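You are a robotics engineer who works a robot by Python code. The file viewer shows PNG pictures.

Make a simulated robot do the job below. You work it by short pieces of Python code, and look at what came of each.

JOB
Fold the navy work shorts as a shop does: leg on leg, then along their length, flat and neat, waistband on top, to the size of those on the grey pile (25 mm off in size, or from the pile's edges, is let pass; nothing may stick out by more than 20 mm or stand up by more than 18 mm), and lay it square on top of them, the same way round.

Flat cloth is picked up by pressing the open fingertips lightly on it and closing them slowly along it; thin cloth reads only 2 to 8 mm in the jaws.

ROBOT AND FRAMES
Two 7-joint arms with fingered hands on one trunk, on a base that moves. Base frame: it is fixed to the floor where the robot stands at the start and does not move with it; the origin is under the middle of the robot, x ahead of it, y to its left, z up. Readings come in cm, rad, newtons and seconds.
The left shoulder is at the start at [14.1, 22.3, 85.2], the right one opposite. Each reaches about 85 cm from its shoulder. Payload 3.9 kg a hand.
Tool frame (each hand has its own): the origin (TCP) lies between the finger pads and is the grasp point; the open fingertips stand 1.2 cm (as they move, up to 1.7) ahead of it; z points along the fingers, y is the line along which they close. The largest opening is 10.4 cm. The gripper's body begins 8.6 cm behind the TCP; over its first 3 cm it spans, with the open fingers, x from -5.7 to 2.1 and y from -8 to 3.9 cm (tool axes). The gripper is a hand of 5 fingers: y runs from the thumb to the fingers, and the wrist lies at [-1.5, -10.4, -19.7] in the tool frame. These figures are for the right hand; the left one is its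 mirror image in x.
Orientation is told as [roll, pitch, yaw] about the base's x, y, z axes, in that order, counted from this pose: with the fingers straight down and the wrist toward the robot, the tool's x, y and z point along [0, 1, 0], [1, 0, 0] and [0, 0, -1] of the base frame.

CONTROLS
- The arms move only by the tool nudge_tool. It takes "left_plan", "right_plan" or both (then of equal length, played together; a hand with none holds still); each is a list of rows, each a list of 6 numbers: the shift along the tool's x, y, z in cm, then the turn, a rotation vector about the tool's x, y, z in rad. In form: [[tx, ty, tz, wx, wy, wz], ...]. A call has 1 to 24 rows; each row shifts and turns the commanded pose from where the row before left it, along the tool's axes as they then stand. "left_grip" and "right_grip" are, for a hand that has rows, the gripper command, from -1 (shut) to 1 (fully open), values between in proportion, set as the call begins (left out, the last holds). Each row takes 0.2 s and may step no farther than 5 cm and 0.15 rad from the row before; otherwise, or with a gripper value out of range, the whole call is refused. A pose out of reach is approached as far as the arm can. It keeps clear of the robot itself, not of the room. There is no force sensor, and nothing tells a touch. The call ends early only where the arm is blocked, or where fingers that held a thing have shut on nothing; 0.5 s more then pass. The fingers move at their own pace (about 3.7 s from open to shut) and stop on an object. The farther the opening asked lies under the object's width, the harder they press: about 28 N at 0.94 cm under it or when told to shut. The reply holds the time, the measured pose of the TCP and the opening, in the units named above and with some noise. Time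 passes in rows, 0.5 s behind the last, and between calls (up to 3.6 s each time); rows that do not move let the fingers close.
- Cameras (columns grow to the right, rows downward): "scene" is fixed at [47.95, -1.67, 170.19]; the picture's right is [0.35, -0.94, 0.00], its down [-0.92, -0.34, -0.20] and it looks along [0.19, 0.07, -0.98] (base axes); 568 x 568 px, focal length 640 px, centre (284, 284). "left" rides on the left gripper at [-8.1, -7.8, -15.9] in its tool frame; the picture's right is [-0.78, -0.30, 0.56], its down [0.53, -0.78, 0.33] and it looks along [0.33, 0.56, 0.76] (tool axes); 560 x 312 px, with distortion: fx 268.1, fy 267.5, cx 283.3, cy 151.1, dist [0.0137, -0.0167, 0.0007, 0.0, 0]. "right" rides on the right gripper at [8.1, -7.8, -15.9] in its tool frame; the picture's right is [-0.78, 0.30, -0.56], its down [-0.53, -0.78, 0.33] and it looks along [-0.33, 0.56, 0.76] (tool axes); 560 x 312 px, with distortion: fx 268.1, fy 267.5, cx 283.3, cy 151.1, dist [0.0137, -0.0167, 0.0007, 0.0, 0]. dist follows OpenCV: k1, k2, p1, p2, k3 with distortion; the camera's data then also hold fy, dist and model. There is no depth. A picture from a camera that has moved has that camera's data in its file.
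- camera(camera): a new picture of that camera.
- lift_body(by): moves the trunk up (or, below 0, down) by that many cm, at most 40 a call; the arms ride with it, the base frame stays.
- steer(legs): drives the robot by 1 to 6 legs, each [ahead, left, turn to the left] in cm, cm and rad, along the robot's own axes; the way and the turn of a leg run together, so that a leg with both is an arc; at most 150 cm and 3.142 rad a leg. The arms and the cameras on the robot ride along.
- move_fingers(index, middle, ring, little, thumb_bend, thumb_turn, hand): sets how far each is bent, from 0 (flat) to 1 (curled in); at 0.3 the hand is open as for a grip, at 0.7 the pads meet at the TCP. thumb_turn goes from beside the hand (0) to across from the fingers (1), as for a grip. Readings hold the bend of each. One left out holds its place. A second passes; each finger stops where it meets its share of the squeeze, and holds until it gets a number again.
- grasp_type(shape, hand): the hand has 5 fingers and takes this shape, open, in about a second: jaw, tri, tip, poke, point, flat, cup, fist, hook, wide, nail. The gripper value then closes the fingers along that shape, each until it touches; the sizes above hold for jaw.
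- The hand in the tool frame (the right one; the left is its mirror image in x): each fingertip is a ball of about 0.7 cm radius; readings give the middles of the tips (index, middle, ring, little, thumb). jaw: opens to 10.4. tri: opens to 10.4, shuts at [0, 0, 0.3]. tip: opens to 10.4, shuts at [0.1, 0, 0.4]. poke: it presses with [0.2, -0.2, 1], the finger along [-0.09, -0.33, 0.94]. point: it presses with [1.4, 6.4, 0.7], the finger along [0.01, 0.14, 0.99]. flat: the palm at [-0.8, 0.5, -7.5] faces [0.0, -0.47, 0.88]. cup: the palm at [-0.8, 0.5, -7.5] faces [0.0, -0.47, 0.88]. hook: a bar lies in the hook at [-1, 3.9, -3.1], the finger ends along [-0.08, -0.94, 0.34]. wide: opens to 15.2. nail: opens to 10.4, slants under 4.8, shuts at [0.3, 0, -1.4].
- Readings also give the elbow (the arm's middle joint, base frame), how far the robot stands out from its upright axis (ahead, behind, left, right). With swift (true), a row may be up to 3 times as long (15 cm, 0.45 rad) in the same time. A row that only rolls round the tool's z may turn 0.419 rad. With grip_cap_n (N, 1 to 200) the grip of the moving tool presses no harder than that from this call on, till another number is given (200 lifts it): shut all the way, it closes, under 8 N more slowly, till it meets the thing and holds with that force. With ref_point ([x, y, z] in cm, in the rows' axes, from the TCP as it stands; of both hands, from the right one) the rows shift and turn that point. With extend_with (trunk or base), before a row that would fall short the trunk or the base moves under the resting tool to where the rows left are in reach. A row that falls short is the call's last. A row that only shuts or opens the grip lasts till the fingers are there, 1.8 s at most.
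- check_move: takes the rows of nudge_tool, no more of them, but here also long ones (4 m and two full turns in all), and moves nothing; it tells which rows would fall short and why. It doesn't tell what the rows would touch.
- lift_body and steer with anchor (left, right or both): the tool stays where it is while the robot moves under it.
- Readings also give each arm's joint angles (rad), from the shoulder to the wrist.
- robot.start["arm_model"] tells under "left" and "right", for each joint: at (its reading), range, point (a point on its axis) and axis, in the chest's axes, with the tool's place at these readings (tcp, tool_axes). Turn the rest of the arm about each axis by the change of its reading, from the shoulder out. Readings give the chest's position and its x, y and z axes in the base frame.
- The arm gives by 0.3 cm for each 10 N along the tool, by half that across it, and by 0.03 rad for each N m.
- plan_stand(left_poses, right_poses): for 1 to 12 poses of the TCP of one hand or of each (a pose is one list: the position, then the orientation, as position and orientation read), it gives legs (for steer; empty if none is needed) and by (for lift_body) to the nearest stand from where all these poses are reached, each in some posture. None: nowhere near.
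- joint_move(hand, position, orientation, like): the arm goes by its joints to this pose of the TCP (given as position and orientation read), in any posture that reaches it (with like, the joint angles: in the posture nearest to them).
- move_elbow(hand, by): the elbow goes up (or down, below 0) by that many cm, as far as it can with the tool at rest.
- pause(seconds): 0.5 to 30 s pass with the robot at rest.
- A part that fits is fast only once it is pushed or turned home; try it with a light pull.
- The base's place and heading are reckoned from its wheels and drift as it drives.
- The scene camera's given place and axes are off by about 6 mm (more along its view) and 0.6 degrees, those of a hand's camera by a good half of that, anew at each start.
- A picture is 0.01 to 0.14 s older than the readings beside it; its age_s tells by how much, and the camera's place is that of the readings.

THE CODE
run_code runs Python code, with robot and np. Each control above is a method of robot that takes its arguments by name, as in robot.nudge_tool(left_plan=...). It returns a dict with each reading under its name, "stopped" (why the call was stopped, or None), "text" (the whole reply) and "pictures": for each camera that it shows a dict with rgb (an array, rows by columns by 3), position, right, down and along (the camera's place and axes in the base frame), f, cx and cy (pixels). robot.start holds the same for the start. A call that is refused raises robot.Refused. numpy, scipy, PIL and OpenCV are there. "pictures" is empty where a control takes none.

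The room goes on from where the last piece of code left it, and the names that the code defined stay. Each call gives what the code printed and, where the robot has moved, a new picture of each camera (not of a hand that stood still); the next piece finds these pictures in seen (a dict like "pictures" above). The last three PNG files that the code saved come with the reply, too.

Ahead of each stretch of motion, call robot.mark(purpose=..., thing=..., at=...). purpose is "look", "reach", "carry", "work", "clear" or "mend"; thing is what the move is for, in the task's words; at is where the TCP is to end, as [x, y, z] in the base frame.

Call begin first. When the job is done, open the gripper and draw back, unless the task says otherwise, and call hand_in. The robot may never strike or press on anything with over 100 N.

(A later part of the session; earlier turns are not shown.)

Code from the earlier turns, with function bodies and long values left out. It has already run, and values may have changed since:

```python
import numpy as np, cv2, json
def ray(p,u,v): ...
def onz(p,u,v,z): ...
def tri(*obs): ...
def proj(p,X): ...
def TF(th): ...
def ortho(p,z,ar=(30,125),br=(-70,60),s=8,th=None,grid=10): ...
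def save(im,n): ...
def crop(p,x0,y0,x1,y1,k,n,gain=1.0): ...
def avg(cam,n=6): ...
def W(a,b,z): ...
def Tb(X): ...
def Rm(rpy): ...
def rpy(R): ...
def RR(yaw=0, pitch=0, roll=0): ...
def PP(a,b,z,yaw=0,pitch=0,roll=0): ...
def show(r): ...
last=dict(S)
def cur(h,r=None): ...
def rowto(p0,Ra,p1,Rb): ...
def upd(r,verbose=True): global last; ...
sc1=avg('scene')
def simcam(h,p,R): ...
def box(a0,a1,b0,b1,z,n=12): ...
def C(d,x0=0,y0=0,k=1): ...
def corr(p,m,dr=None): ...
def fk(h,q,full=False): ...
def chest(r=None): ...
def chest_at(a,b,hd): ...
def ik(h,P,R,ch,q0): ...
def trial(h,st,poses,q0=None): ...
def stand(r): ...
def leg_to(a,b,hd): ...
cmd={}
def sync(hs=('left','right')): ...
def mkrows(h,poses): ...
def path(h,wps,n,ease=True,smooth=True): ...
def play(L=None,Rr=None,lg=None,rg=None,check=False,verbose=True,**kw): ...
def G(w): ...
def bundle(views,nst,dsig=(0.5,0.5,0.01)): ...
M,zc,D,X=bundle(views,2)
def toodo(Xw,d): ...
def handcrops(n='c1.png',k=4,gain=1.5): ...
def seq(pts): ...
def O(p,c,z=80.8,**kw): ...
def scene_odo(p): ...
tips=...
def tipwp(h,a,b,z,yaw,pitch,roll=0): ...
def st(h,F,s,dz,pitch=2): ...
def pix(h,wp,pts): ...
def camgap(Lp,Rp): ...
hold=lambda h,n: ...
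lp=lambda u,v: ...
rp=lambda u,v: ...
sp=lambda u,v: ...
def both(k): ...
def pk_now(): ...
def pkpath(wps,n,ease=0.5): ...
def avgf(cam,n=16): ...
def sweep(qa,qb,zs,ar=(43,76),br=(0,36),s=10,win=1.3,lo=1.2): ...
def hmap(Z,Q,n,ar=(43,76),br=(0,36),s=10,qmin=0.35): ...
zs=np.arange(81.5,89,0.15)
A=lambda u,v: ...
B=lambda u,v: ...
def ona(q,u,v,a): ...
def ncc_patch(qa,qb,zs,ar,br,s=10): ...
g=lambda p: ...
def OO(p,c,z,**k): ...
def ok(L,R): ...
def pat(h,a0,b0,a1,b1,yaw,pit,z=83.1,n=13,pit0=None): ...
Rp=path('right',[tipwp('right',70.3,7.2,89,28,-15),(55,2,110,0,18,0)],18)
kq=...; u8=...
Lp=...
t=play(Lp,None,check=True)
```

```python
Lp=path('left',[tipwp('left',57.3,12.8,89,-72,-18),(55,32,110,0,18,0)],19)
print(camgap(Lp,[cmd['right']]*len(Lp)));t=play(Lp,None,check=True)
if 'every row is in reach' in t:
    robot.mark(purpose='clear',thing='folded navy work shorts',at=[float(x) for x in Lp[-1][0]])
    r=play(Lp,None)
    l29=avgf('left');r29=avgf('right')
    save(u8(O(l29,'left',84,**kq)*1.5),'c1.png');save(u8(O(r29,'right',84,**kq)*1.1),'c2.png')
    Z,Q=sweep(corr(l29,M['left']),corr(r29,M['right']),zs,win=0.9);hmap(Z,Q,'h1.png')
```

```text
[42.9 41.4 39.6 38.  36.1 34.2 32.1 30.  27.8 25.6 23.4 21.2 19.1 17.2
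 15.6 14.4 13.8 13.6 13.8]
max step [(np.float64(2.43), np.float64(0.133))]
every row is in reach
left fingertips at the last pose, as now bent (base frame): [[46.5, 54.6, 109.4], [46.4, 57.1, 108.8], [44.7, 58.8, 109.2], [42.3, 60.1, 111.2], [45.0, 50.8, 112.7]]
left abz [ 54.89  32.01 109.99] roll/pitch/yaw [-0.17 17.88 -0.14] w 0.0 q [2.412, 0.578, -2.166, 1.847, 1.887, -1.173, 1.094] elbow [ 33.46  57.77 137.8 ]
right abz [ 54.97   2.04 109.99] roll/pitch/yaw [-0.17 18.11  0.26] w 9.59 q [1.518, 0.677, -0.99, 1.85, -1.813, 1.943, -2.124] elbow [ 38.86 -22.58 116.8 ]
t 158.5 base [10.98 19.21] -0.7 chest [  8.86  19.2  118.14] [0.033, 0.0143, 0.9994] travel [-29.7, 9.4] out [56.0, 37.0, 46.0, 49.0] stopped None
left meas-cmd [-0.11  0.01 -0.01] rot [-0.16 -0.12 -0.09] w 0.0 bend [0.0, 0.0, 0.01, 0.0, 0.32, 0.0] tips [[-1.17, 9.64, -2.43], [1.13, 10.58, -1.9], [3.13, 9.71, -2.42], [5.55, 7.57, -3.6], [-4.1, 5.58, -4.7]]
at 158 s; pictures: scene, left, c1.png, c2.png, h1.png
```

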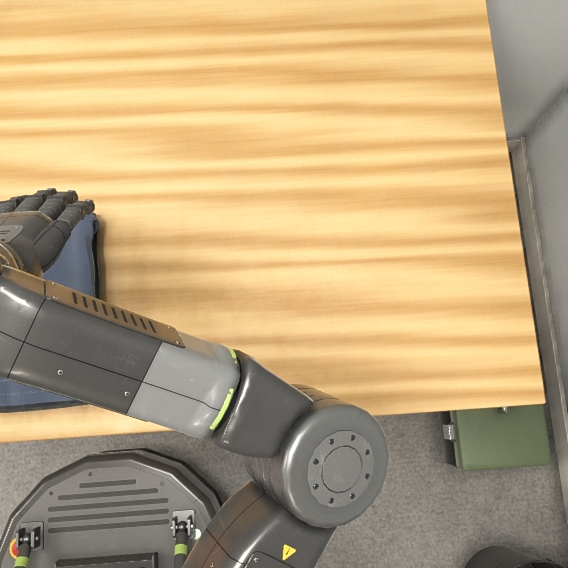

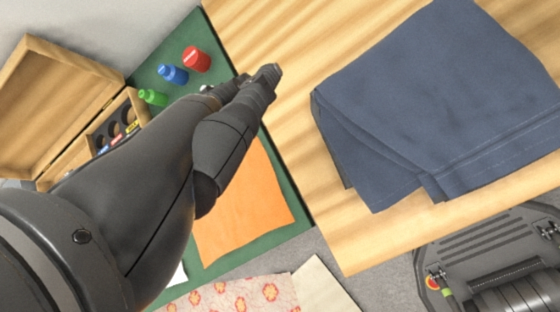

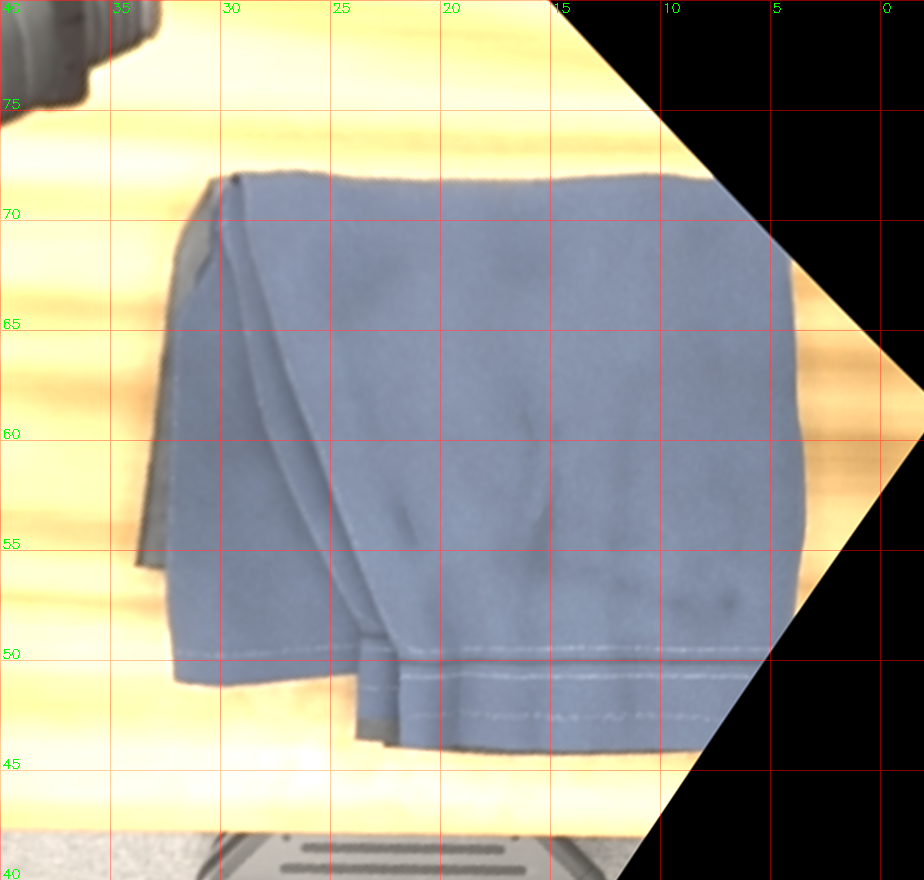

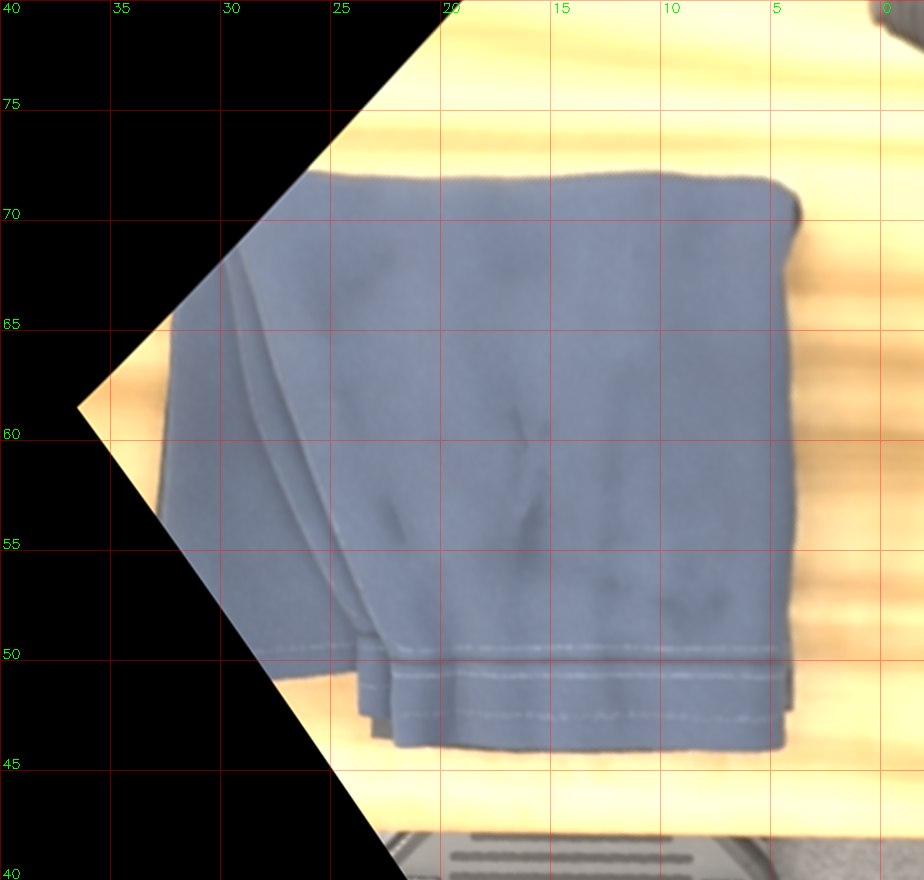

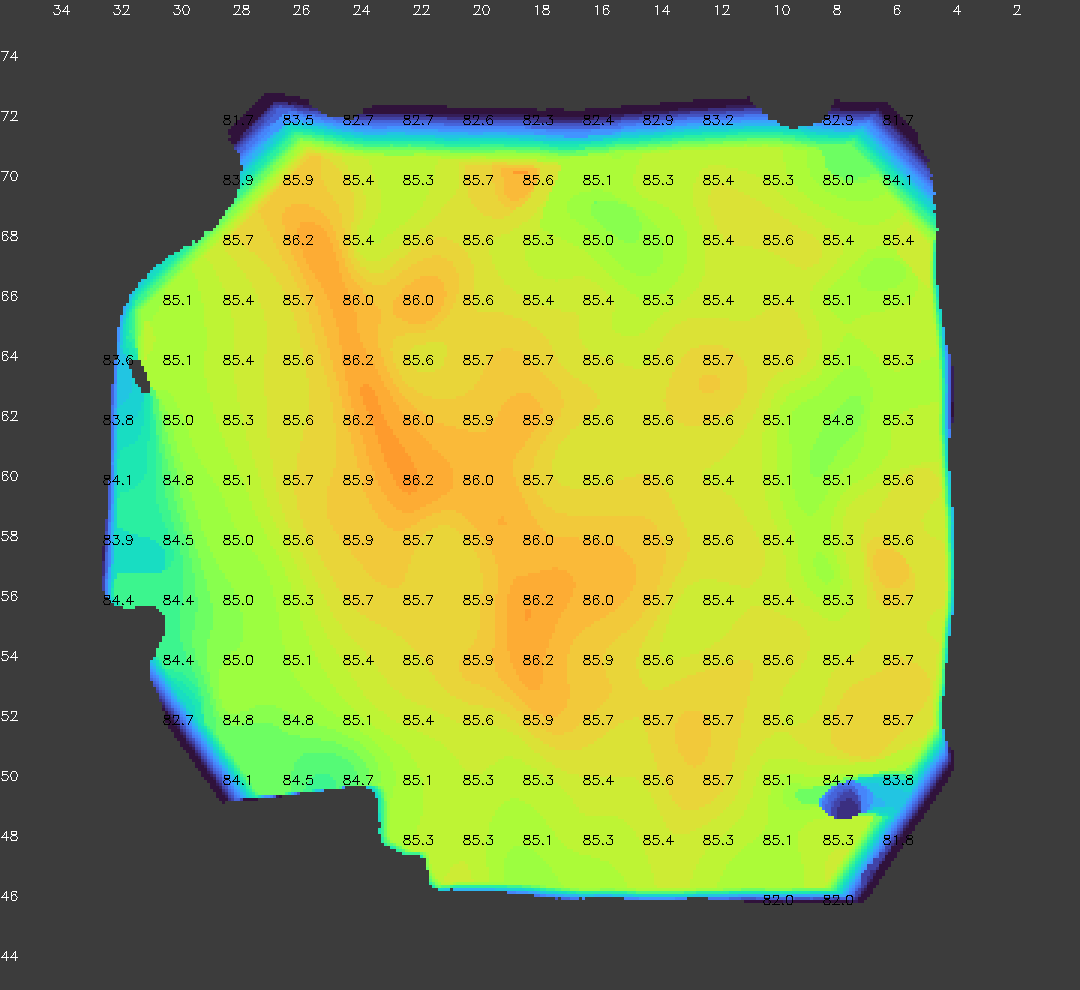

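```python
wp=lambda a,b,z:tipwp('left',a,b,z,-75,-8,10)
Lp=path('left',[wp(47.3,19.5,89),wp(47.0,18.9,82.45)],17)
Lp+=seq([wp(47.0+0.35*t,18.9+1.7*t,82.45) for t in (0,0.2,0.4,0.6,0.8,1,1)])
print([Tb(Lp[-1][0]+Lp[-1][1]@np.array(x)) for x in last['left_fingertips']])
t=play(Lp,None,check=True)
if 'every row is in reach' in t:
    robot.mark(purpose='mend',thing='folded navy work shorts: waistband corner',at=[float(x) for x in Lp[-1][0]])
    r=play(Lp,None);print(tips('left'))
    r30=avgf('right',10)
    save(u8(O(r30,'right',84,**kq)*1.1),'c2.png')
```

```text
[array([44.93, 20.9 , 82.36]), array([47.45, 20.59, 82.37]), array([49.01, 22.03, 83.1 ]), array([50.51, 24.85, 84.37]), array([40.66, 24.17, 83.5 ])]
max step [(np.float64(2.64), np.float64(0.154))]
every row is in reach
left fingertips at the last pose, as now bent (base frame): [[32.4, 37.5, 82.3], [34.8, 38.2, 82.4], [35.7, 40.2, 83.1], [35.9, 43.3, 84.4], [27.2, 38.7, 83.5]]
Traceback (most recent call last):
  File "code77", line 9, in <module>
    r=play(Lp,None);print(tips('left'))
  File "code18", line 31, in play
    r=robot.nudge_tool(**a,**kw)
Refused: row 5 steps farther than a row can; nothing moved
at 158 s; pictures: scene
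```

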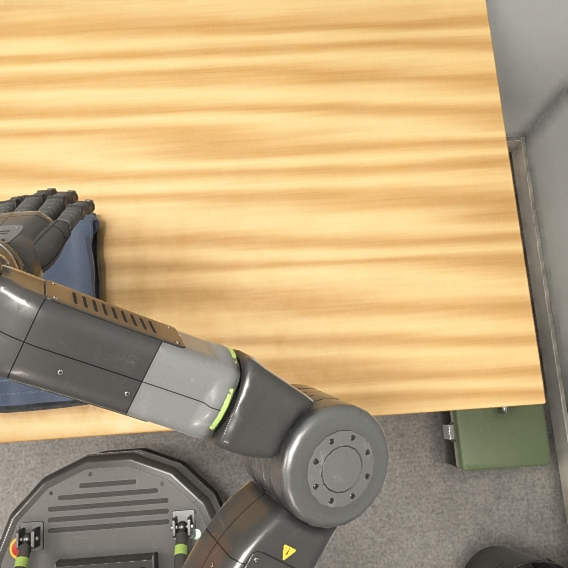

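```python
Lp=path('left',[wp(47.3,19.5,89),wp(46.95,18.9,82.5)],19)
t=play(Lp,None,check=True)
if 'every row is in reach' in t:
    robot.mark(purpose='mend',thing='folded navy work shorts: waistband corner',at=[float(x) for x in W(*wp(47.3,20.6,82.5)[:3])])
    r=play(Lp,None);print(tips('left'))
    r30=avgf('right',8);sc30=avgf('scene',6)
    Lp=seq([wp(46.95+0.35*t,18.9+1.7*t,82.5) for t in (0.2,0.4,0.6,0.8,1)])
    r=play(Lp,None);print(tips('left'))
    r31=avgf('right',8);sc31=avgf('scene',6)
    kk=dict(ar=(42,56),br=(2,28),s=36,grid=2)
    save(u8(np.vstack([O(r30,'right',83.5,**kk),O(r31,'right',83.5,**kk)])*1.2),'c2.png')
```

```text
max step [(np.float64(2.36), np.float64(0.138))]
every row is in reach
left fingertips at the last pose, as now bent (base frame): [[32.7, 35.8, 82.3], [35.2, 36.5, 82.4], [36.1, 38.5, 83.1], [36.2, 41.6, 84.4], [27.5, 37.0, 83.5]]
left abz [43.67 28.63 78.92] roll/pitch/yaw [ 10.31  -8.42 -75.26] w 0.0 q [1.314, 0.946, -2.056, 2.166, 0.361, -0.387, 0.541] elbow [ 32.59  66.82 111.5 ]
right abz [ 54.95   2.09 109.99] roll/pitch/yaw [-0.17 18.11  0.26] w 9.59 q [1.513, 0.677, -0.993, 1.848, -1.817, 1.939, -2.126] elbow [ 38.86 -22.58 116.9 ]
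t 162.8 base [10.98 19.22] -0.7 chest [  8.76  19.24 118.3 ] [0.0313, 0.0139, 0.9994] travel [-29.7, 9.4] out [56.0, 37.0, 55.0, 49.0] stopped None
left meas-cmd [0.01 0.1  0.02] rot [-0.33 -0.41 -0.21] w 0.0 bend [0.0, 0.0, 0.0, 0.0, 0.32, 0.0] tips [[-1.17, 9.64, -2.43], [1.12, 10.66, -2.07], [3.28, 9.85, -2.44], [5.55, 7.57, -3.6], [-4.1, 5.58, -4.7]]
[[44.48 19.31 82.49]
 [46.97 18.94 82.69]
 [48.73 20.34 83.32]
 [50.06 23.26 84.52]
 [40.21 22.6  83.59]]
left abz [43.94 30.29 78.94] roll/pitch/yaw [ 10.37  -8.31 -75.43] w 0.0 q [1.358, 0.986, -2.101, 2.159, 0.394, -0.333, 0.499] elbow [ 31.75  67.63 112.5 ]
right abz [ 54.95   2.08 110.  ] roll/pitch/yaw [-0.17 18.11  0.26] w 9.59 q [1.513, 0.677, -0.993, 1.848, -1.817, 1.939, -2.126] elbow [ 38.86 -22.58 116.9 ]
t 164.3 base [10.98 19.21] -0.7 chest [  8.74  19.23 118.3 ] [0.0312, 0.0138, 0.9994] travel [-29.7, 9.4] out [56.0, 37.0, 56.0, 49.0] stopped None
left meas-cmd [-0.07  0.05  0.04] rot [-0.2  -0.43 -0.38] w 0.0 bend [0.0, 0.0, 0.0, 0.0, 0.32, 0.0] tips [[-1.17, 9.64, -2.43], [0.99, 10.63, -1.84], [3.14, 9.8, -2.41], [5.55, 7.57, -3.6], [-4.1, 5.58, -4.7]]
[[44.72 20.96 82.49]
 [47.13 20.54 82.44]
 [48.84 21.98 83.26]
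 [50.31 24.88 84.53]
 [40.46 24.26 83.59]]
at 164 s; pictures: scene, left, c2.png
```

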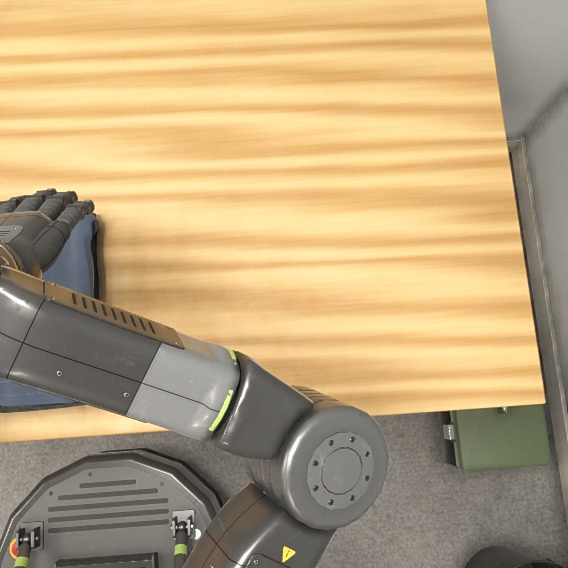

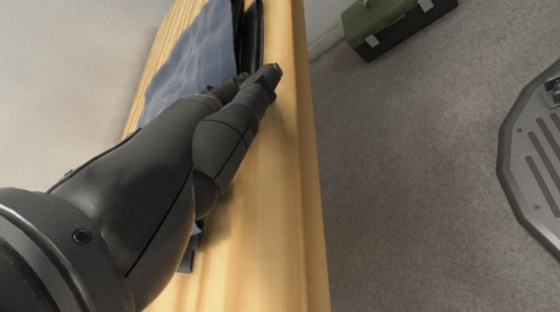

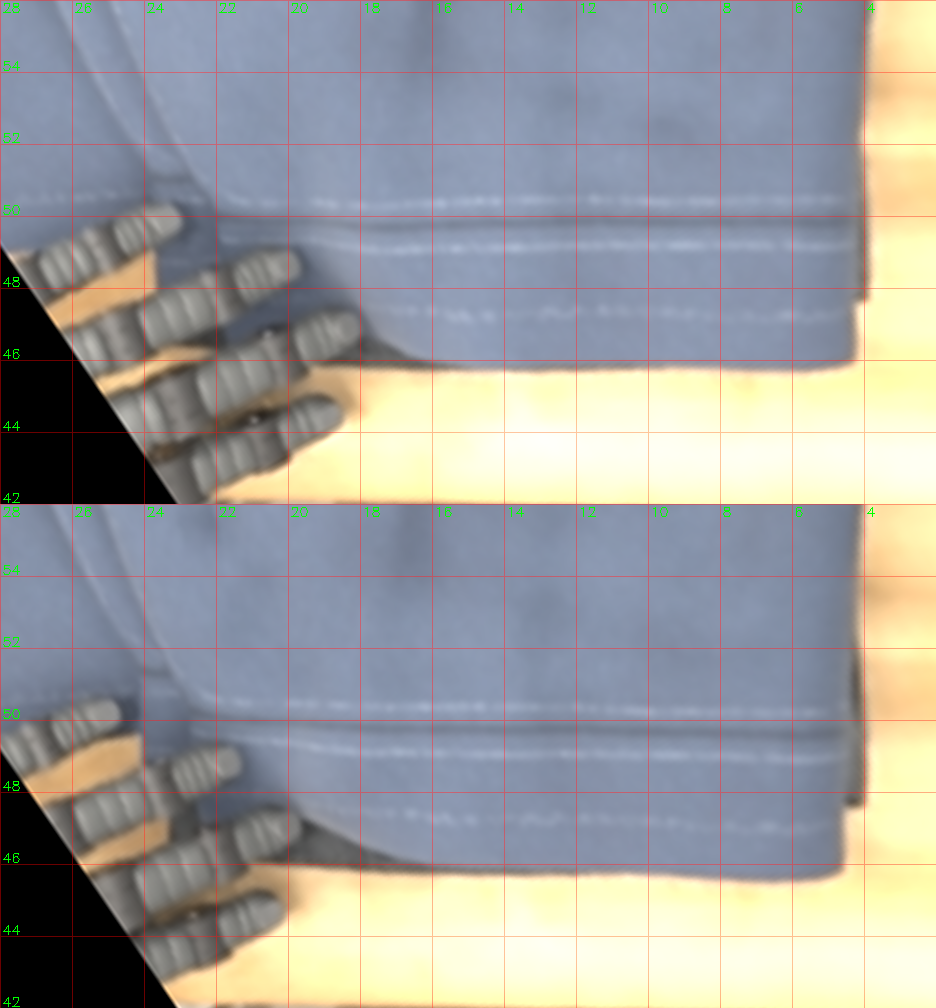

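```python
Lp=path('left',[wp(45.6,20.6,83.2),wp(44.5,21,88),(55,32,110,0,18,0)],22)
print(camgap(Lp,[cmd['right']]*len(Lp)));t=play(Lp,None,check=True)
if 'every row is in reach' in t:
    robot.mark(purpose='clear',thing='folded navy work shorts',at=[float(x) for x in Lp[-1][0]])
    r=play(Lp,None)
    l32=avgf('left');r32=avgf('right')
    save(u8(O(l32,'left',84,**kq)*1.5),'c1.png');save(u8(O(r32,'right',84,**kq)*1.1),'c2.png')
    Z,Q=sweep(corr(l32,M['left']),corr(r32,M['right']),zs,win=0.9);hmap(Z,Q,'h1.png')
```

```text
[49.7 49.4 48.6 47.5 46.5 45.3 44.  42.5 40.8 38.9 36.8 34.4 31.9 29.2
 26.3 23.5 20.7 18.3 16.2 14.8 14.  13.8]
max step [(np.float64(2.08), np.float64(0.12))]
every row is in reach
left fingertips at the last pose, as now bent (base frame): [[46.5, 54.6, 109.3], [46.3, 57.0, 108.5], [44.9, 58.7, 109.3], [42.4, 60.1, 111.1], [44.9, 50.7, 112.7]]
left abz [ 54.87  31.99 109.93] roll/pitch/yaw [-0.   18.11 -0.03] w 0.0 q [2.251, 0.644, -1.953, 1.848, 1.765, -1.328, 1.14] elbow [ 35.32  59.46 134.  ]
right abz [ 54.99   2.04 109.98] roll/pitch/yaw [-0.17 18.11  0.26] w 9.59 q [1.517, 0.677, -0.991, 1.85, -1.815, 1.941, -2.124] elbow [ 38.86 -22.58 116.9 ]
t 169.2 base [10.98 19.21] -0.7 chest [  8.87  19.19 118.19] [0.0329, 0.0142, 0.9994] travel [-29.7, 9.4] out [56.0, 37.0, 48.0, 49.0] stopped None
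left meas-cmd [-0.13 -0.01 -0.07] rot [ 0.    0.11 -0.03] w 0.0 bend [0.0, 0.0, 0.0, 0.0, 0.32, 0.0] tips [[-1.17, 9.64, -2.43], [1.03, 10.62, -1.86], [3.25, 9.86, -2.37], [5.55, 7.57, -3.6], [-4.1, 5.58, -4.7]]
at 169 s; pictures: scene, left, c1.png, c2.png, h1.png
```

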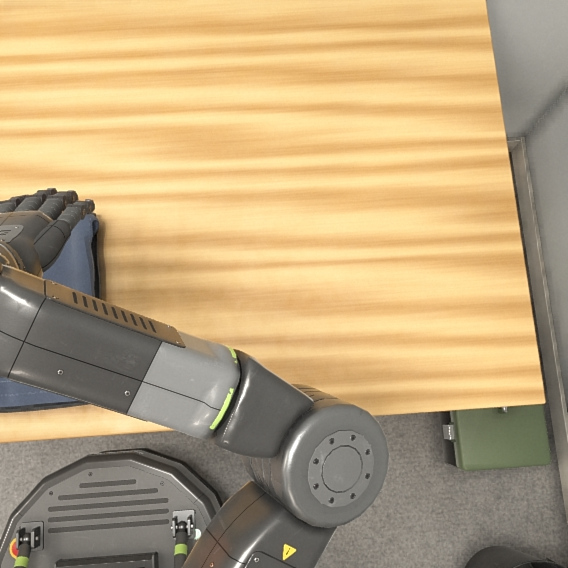

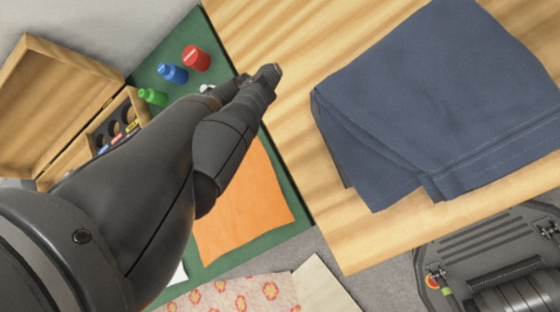

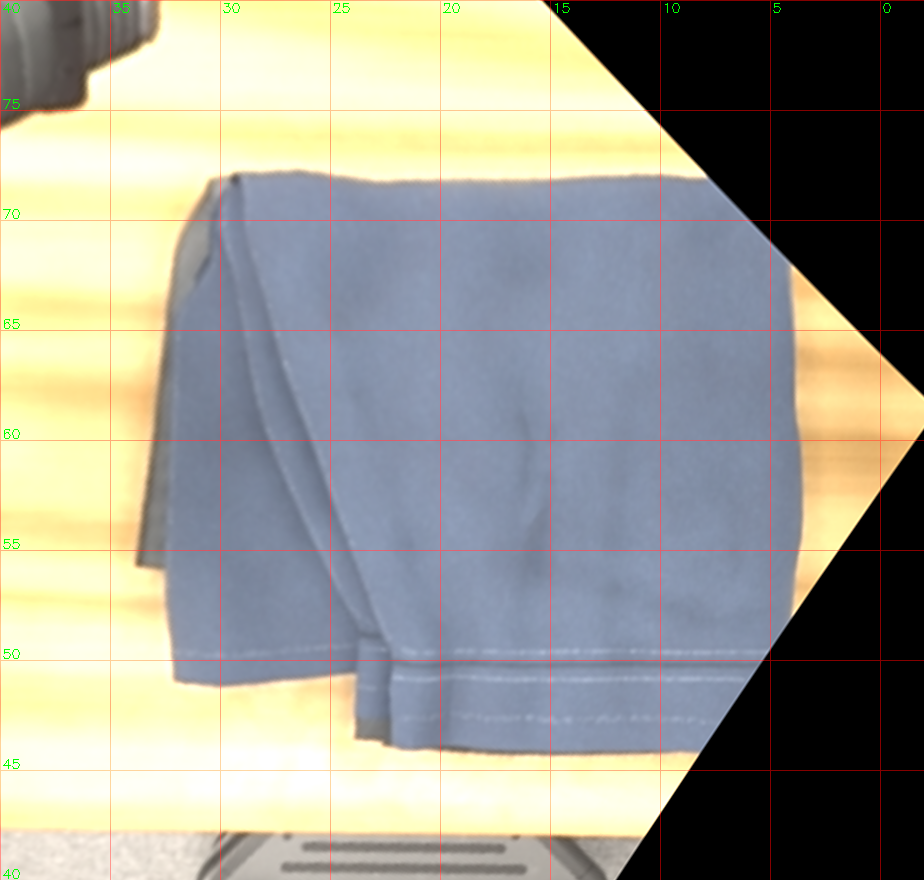

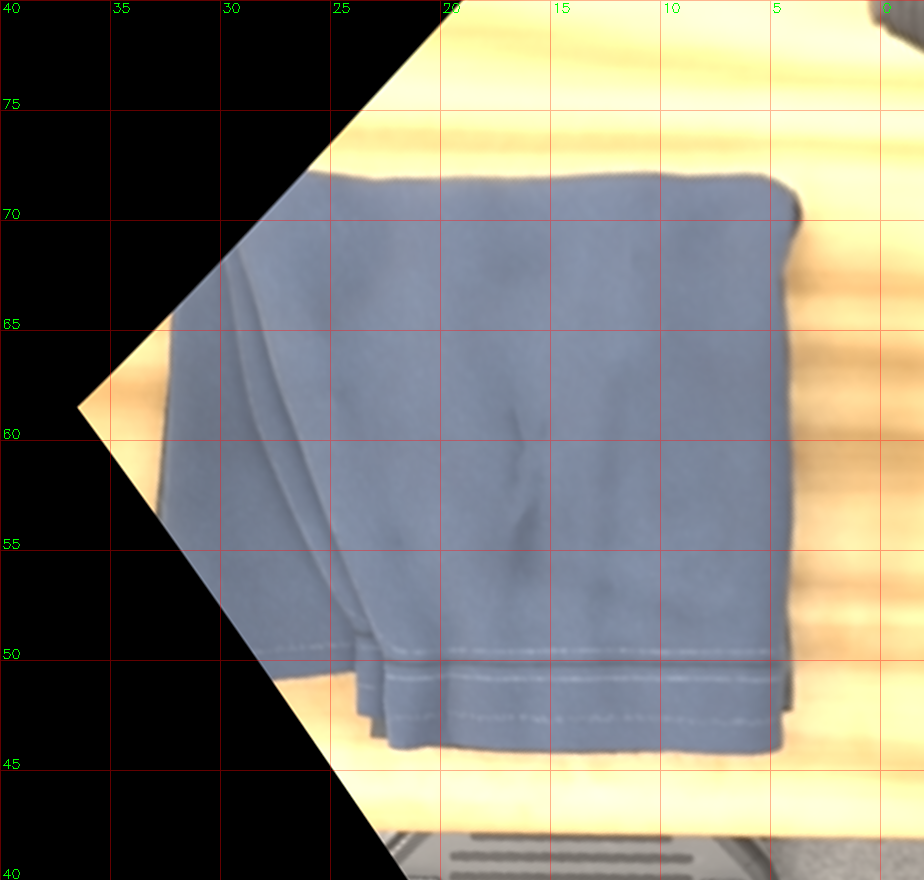

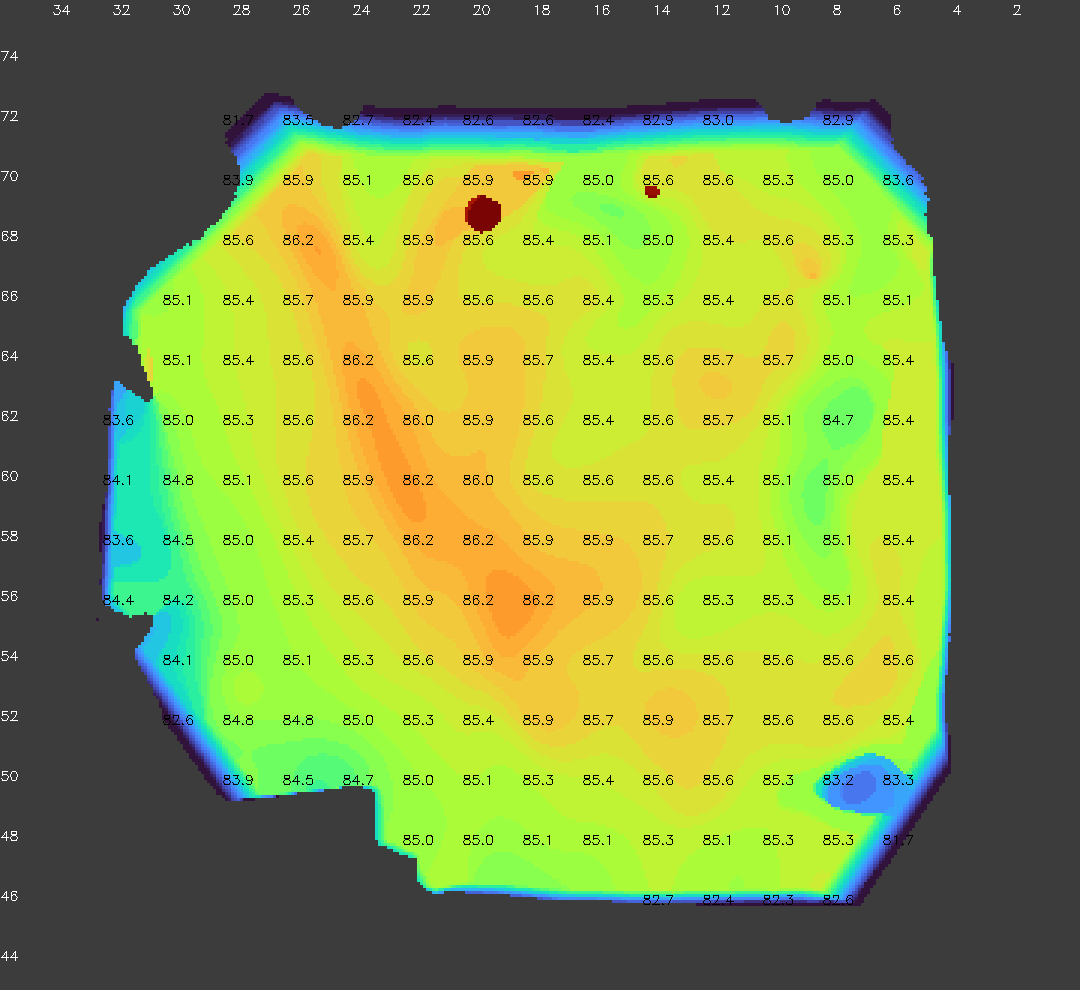

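```python
Lp=path('left',[(47,38,110,0,5,0)],7);Rp=path('right',[(45,-10,110,0,5,0)],7)
t=play(Lp,Rp,check=True)
if 'every row is in reach' in t:
    robot.mark(purpose='clear',thing='folded navy work shorts',at=[float(x) for x in Rp[-1][0]])
    for h in('left','right'): r=upd(robot.grasp_type(shape='jaw',hand=h),False)
    r=play(Lp,Rp,1,1)
    l33=avgf('left',8);r33=avgf('right',8);sc33=avgf('scene',8)
    a=cv2.resize(sc1['rgb'][190:430,0:130].astype(np.float32),None,fx=4,fy=4,interpolation=cv2.INTER_CUBIC);b=cv2.resize(sc33['rgb'][190:430,0:130],None,fx=4,fy=4,interpolation=cv2.INTER_CUBIC)
    save(u8(np.hstack([a,b])*1.4),'c1.png')
    im=u8(O(l33,'left',83.5,**kq)*1.5)
    pts=np.array([(46.6,3.9),(72.7,4.1),(72.7,30.7),(53.5,32.5),(53.5,24.6),(46.6,22.9)])
    cv2.polylines(im,[np.c_[(40-pts[:,1])*22,(80-pts[:,0])*22].astype(np.int32)],True,(255,255,0),1);save(im,'c2.png')
```

```text
max step [(np.float64(1.83), np.float64(0.041)), (np.float64(2.85), np.float64(0.041))]
every row is in reach
left fingertips at the last pose, as now bent (base frame): [[36.6, 56.8, 111.5], [36.6, 59.3, 111.0], [35.0, 61.0, 111.5], [32.2, 62.1, 112.9], [34.4, 52.6, 114.2]]
right fingertips at the last pose, as now bent (base frame): [[53.5, 14.4, 111.7], [55.3, 12.8, 111.1], [55.4, 10.4, 111.6], [54.5, 7.5, 113.1], [49.0, 15.4, 114.2]]
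left abz [ 46.93  38.04 110.02] roll/pitch/yaw [-0.11  5.1  -0.03] w 9.8 q [2.438, 0.988, -1.998, 2.339, 1.545, -1.328, 1.332] elbow [ 26.86  67.74 132.1 ]
right abz [ 44.9   -9.98 110.04] roll/pitch/yaw [-0.    5.1   0.03] w 9.9 q [1.578, 1.353, -1.016, 2.347, -1.665, 1.639, -2.192] elbow [ 20.99 -34.83 119.  ]
t 173.7 base [10.98 19.21] -0.7 chest [  8.66  19.16 118.22] [0.0311, 0.0132, 0.9994] travel [-29.7, 9.4] out [44.0, 37.0, 56.0, 61.0] stopped None
left meas-cmd [-0.07  0.04  0.02] rot [-0.11  0.1  -0.02] w 9.8 bend [0.3, 0.3, 0.3, 0.32, 0.35, 0.97] tips [[-0.6, 5.87, 0.25], [1.01, 5.92, 0.43], [2.67, 6.01, -0.02], [4.36, 5.57, -1.79], [-0.03, -5.87, 0.11]]
right meas-cmd [-0.1   0.02  0.04] rot [-0.    0.1   0.03] w 9.9 bend [0.3, 0.3, 0.3, 0.31, 0.33, 0.97] tips [[0.52, 5.87, 0.33], [-1.05, 5.96, 0.39], [-2.78, 6.04, 0.02], [-4.29, 5.59, -1.86], [0.07, -6.05, 0.18]]
at 176 s; pictures: scene, right, left, c1.png, c2.png
```

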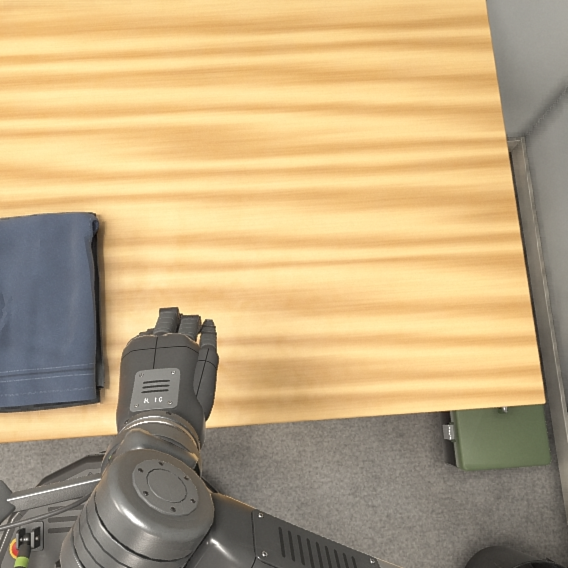

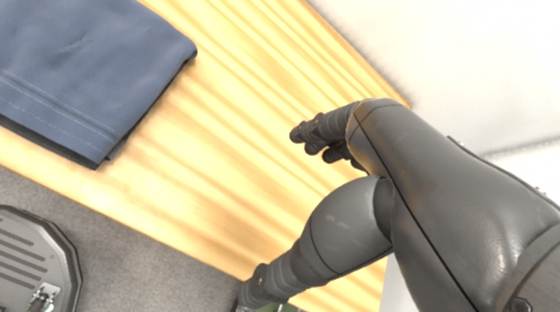

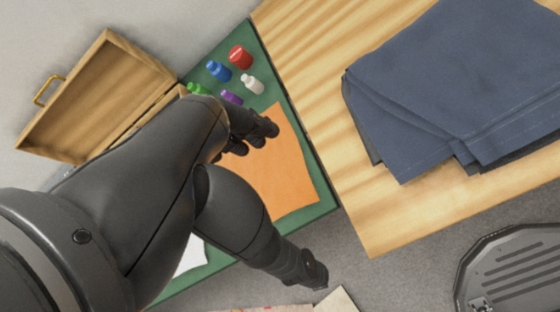

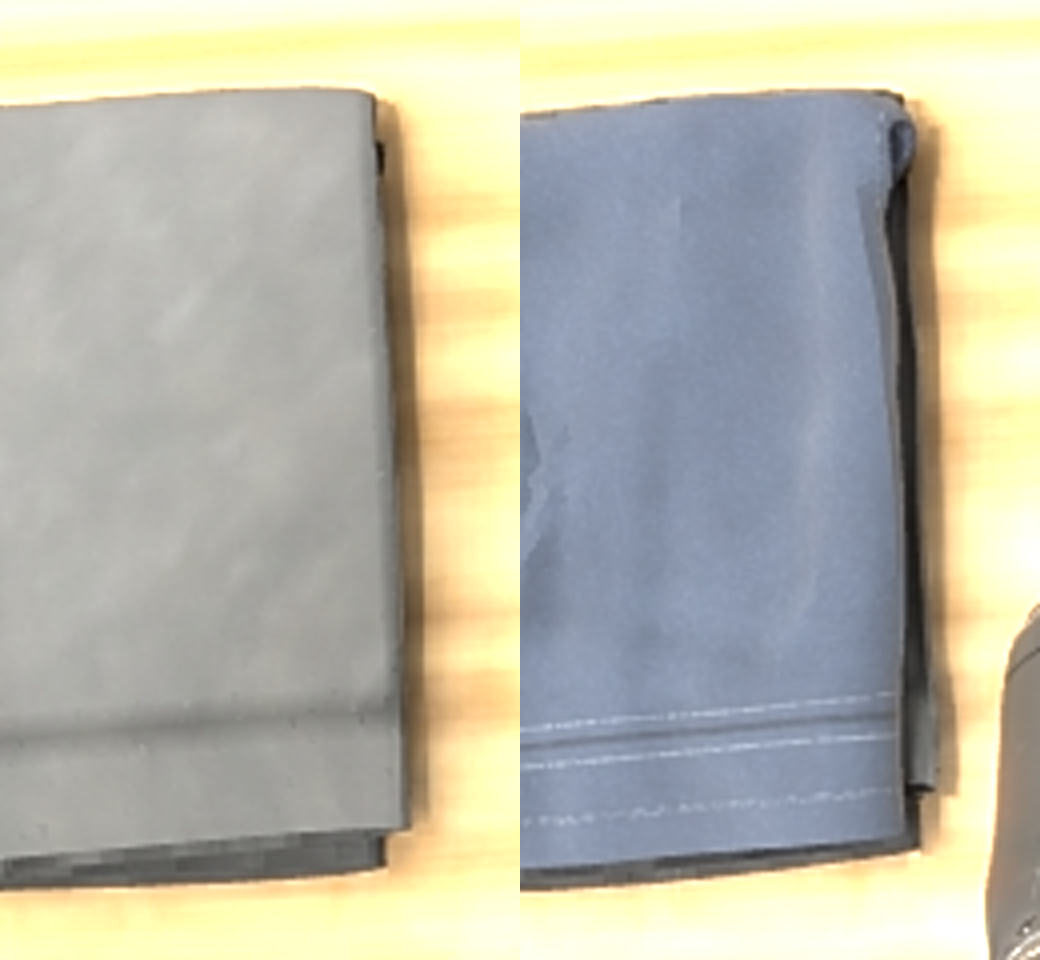

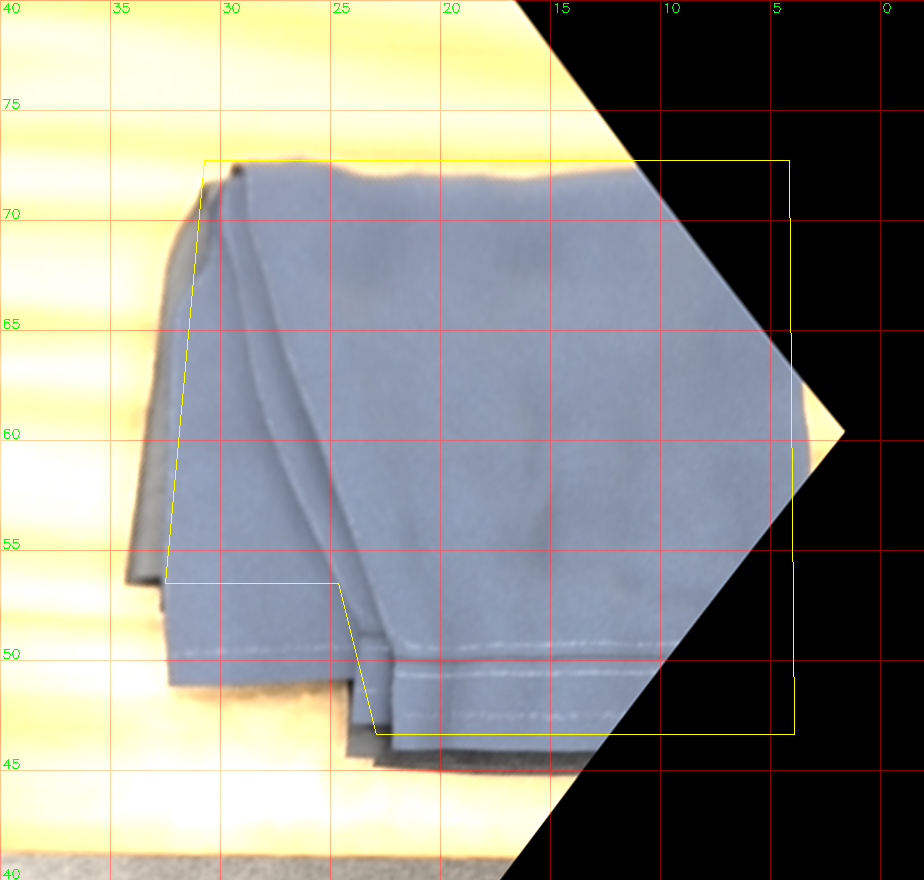

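```python
from PIL import Image
r = robot.camera(camera="scene")
im = Image.fromarray(r["pictures"]["scene"]["rgb"])
im.resize((1136,1136), Image.LANCZOS).save("final_scene.png")
print(r["text"][:1200])
```

```text
taken
at 178 s; pictures: final_scene.png
```

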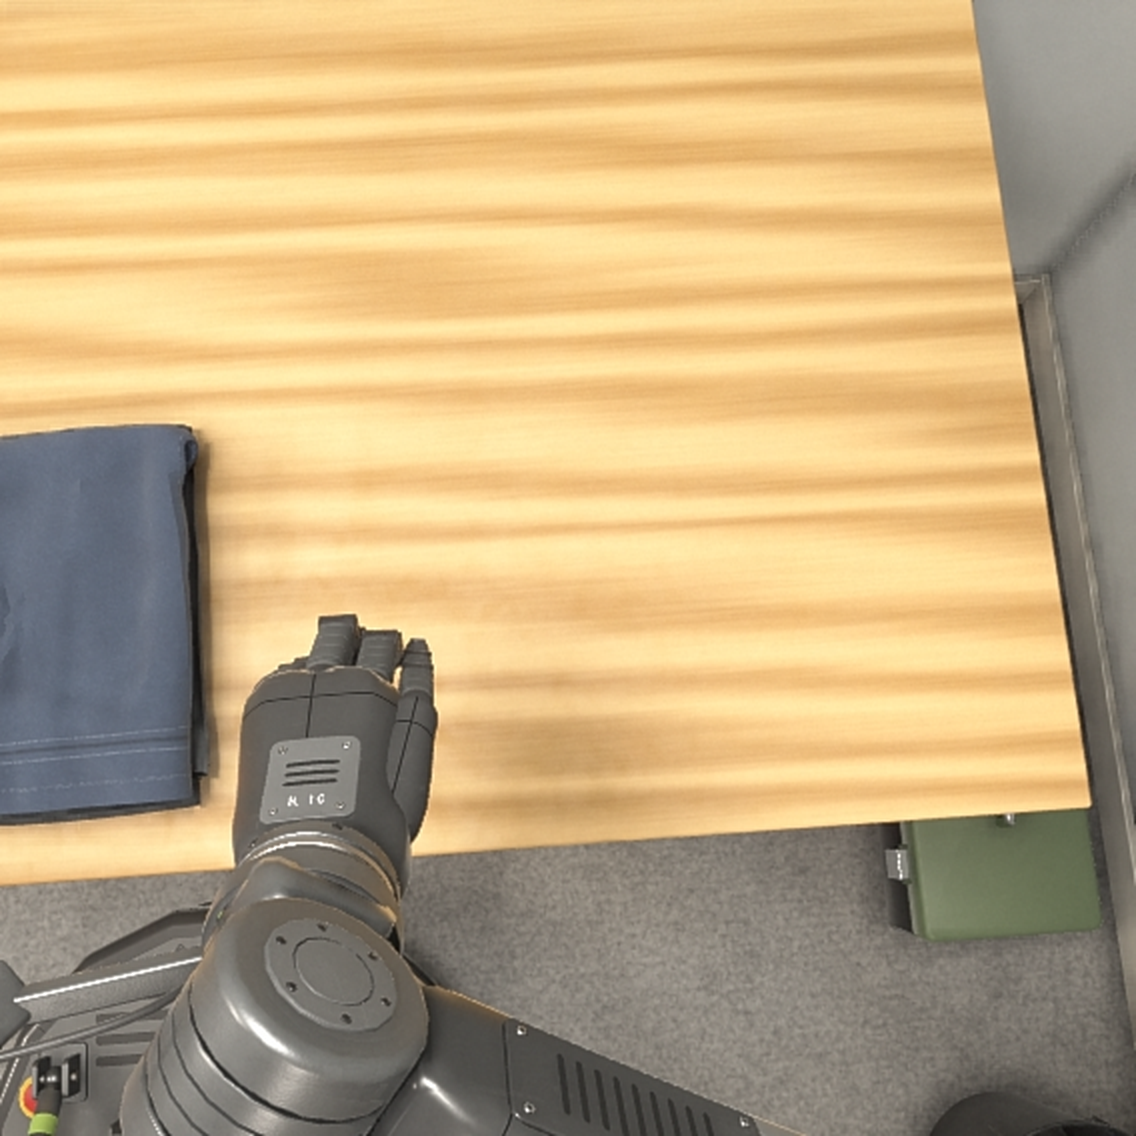

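Request:
hand_in()

```text
Handed in.
```

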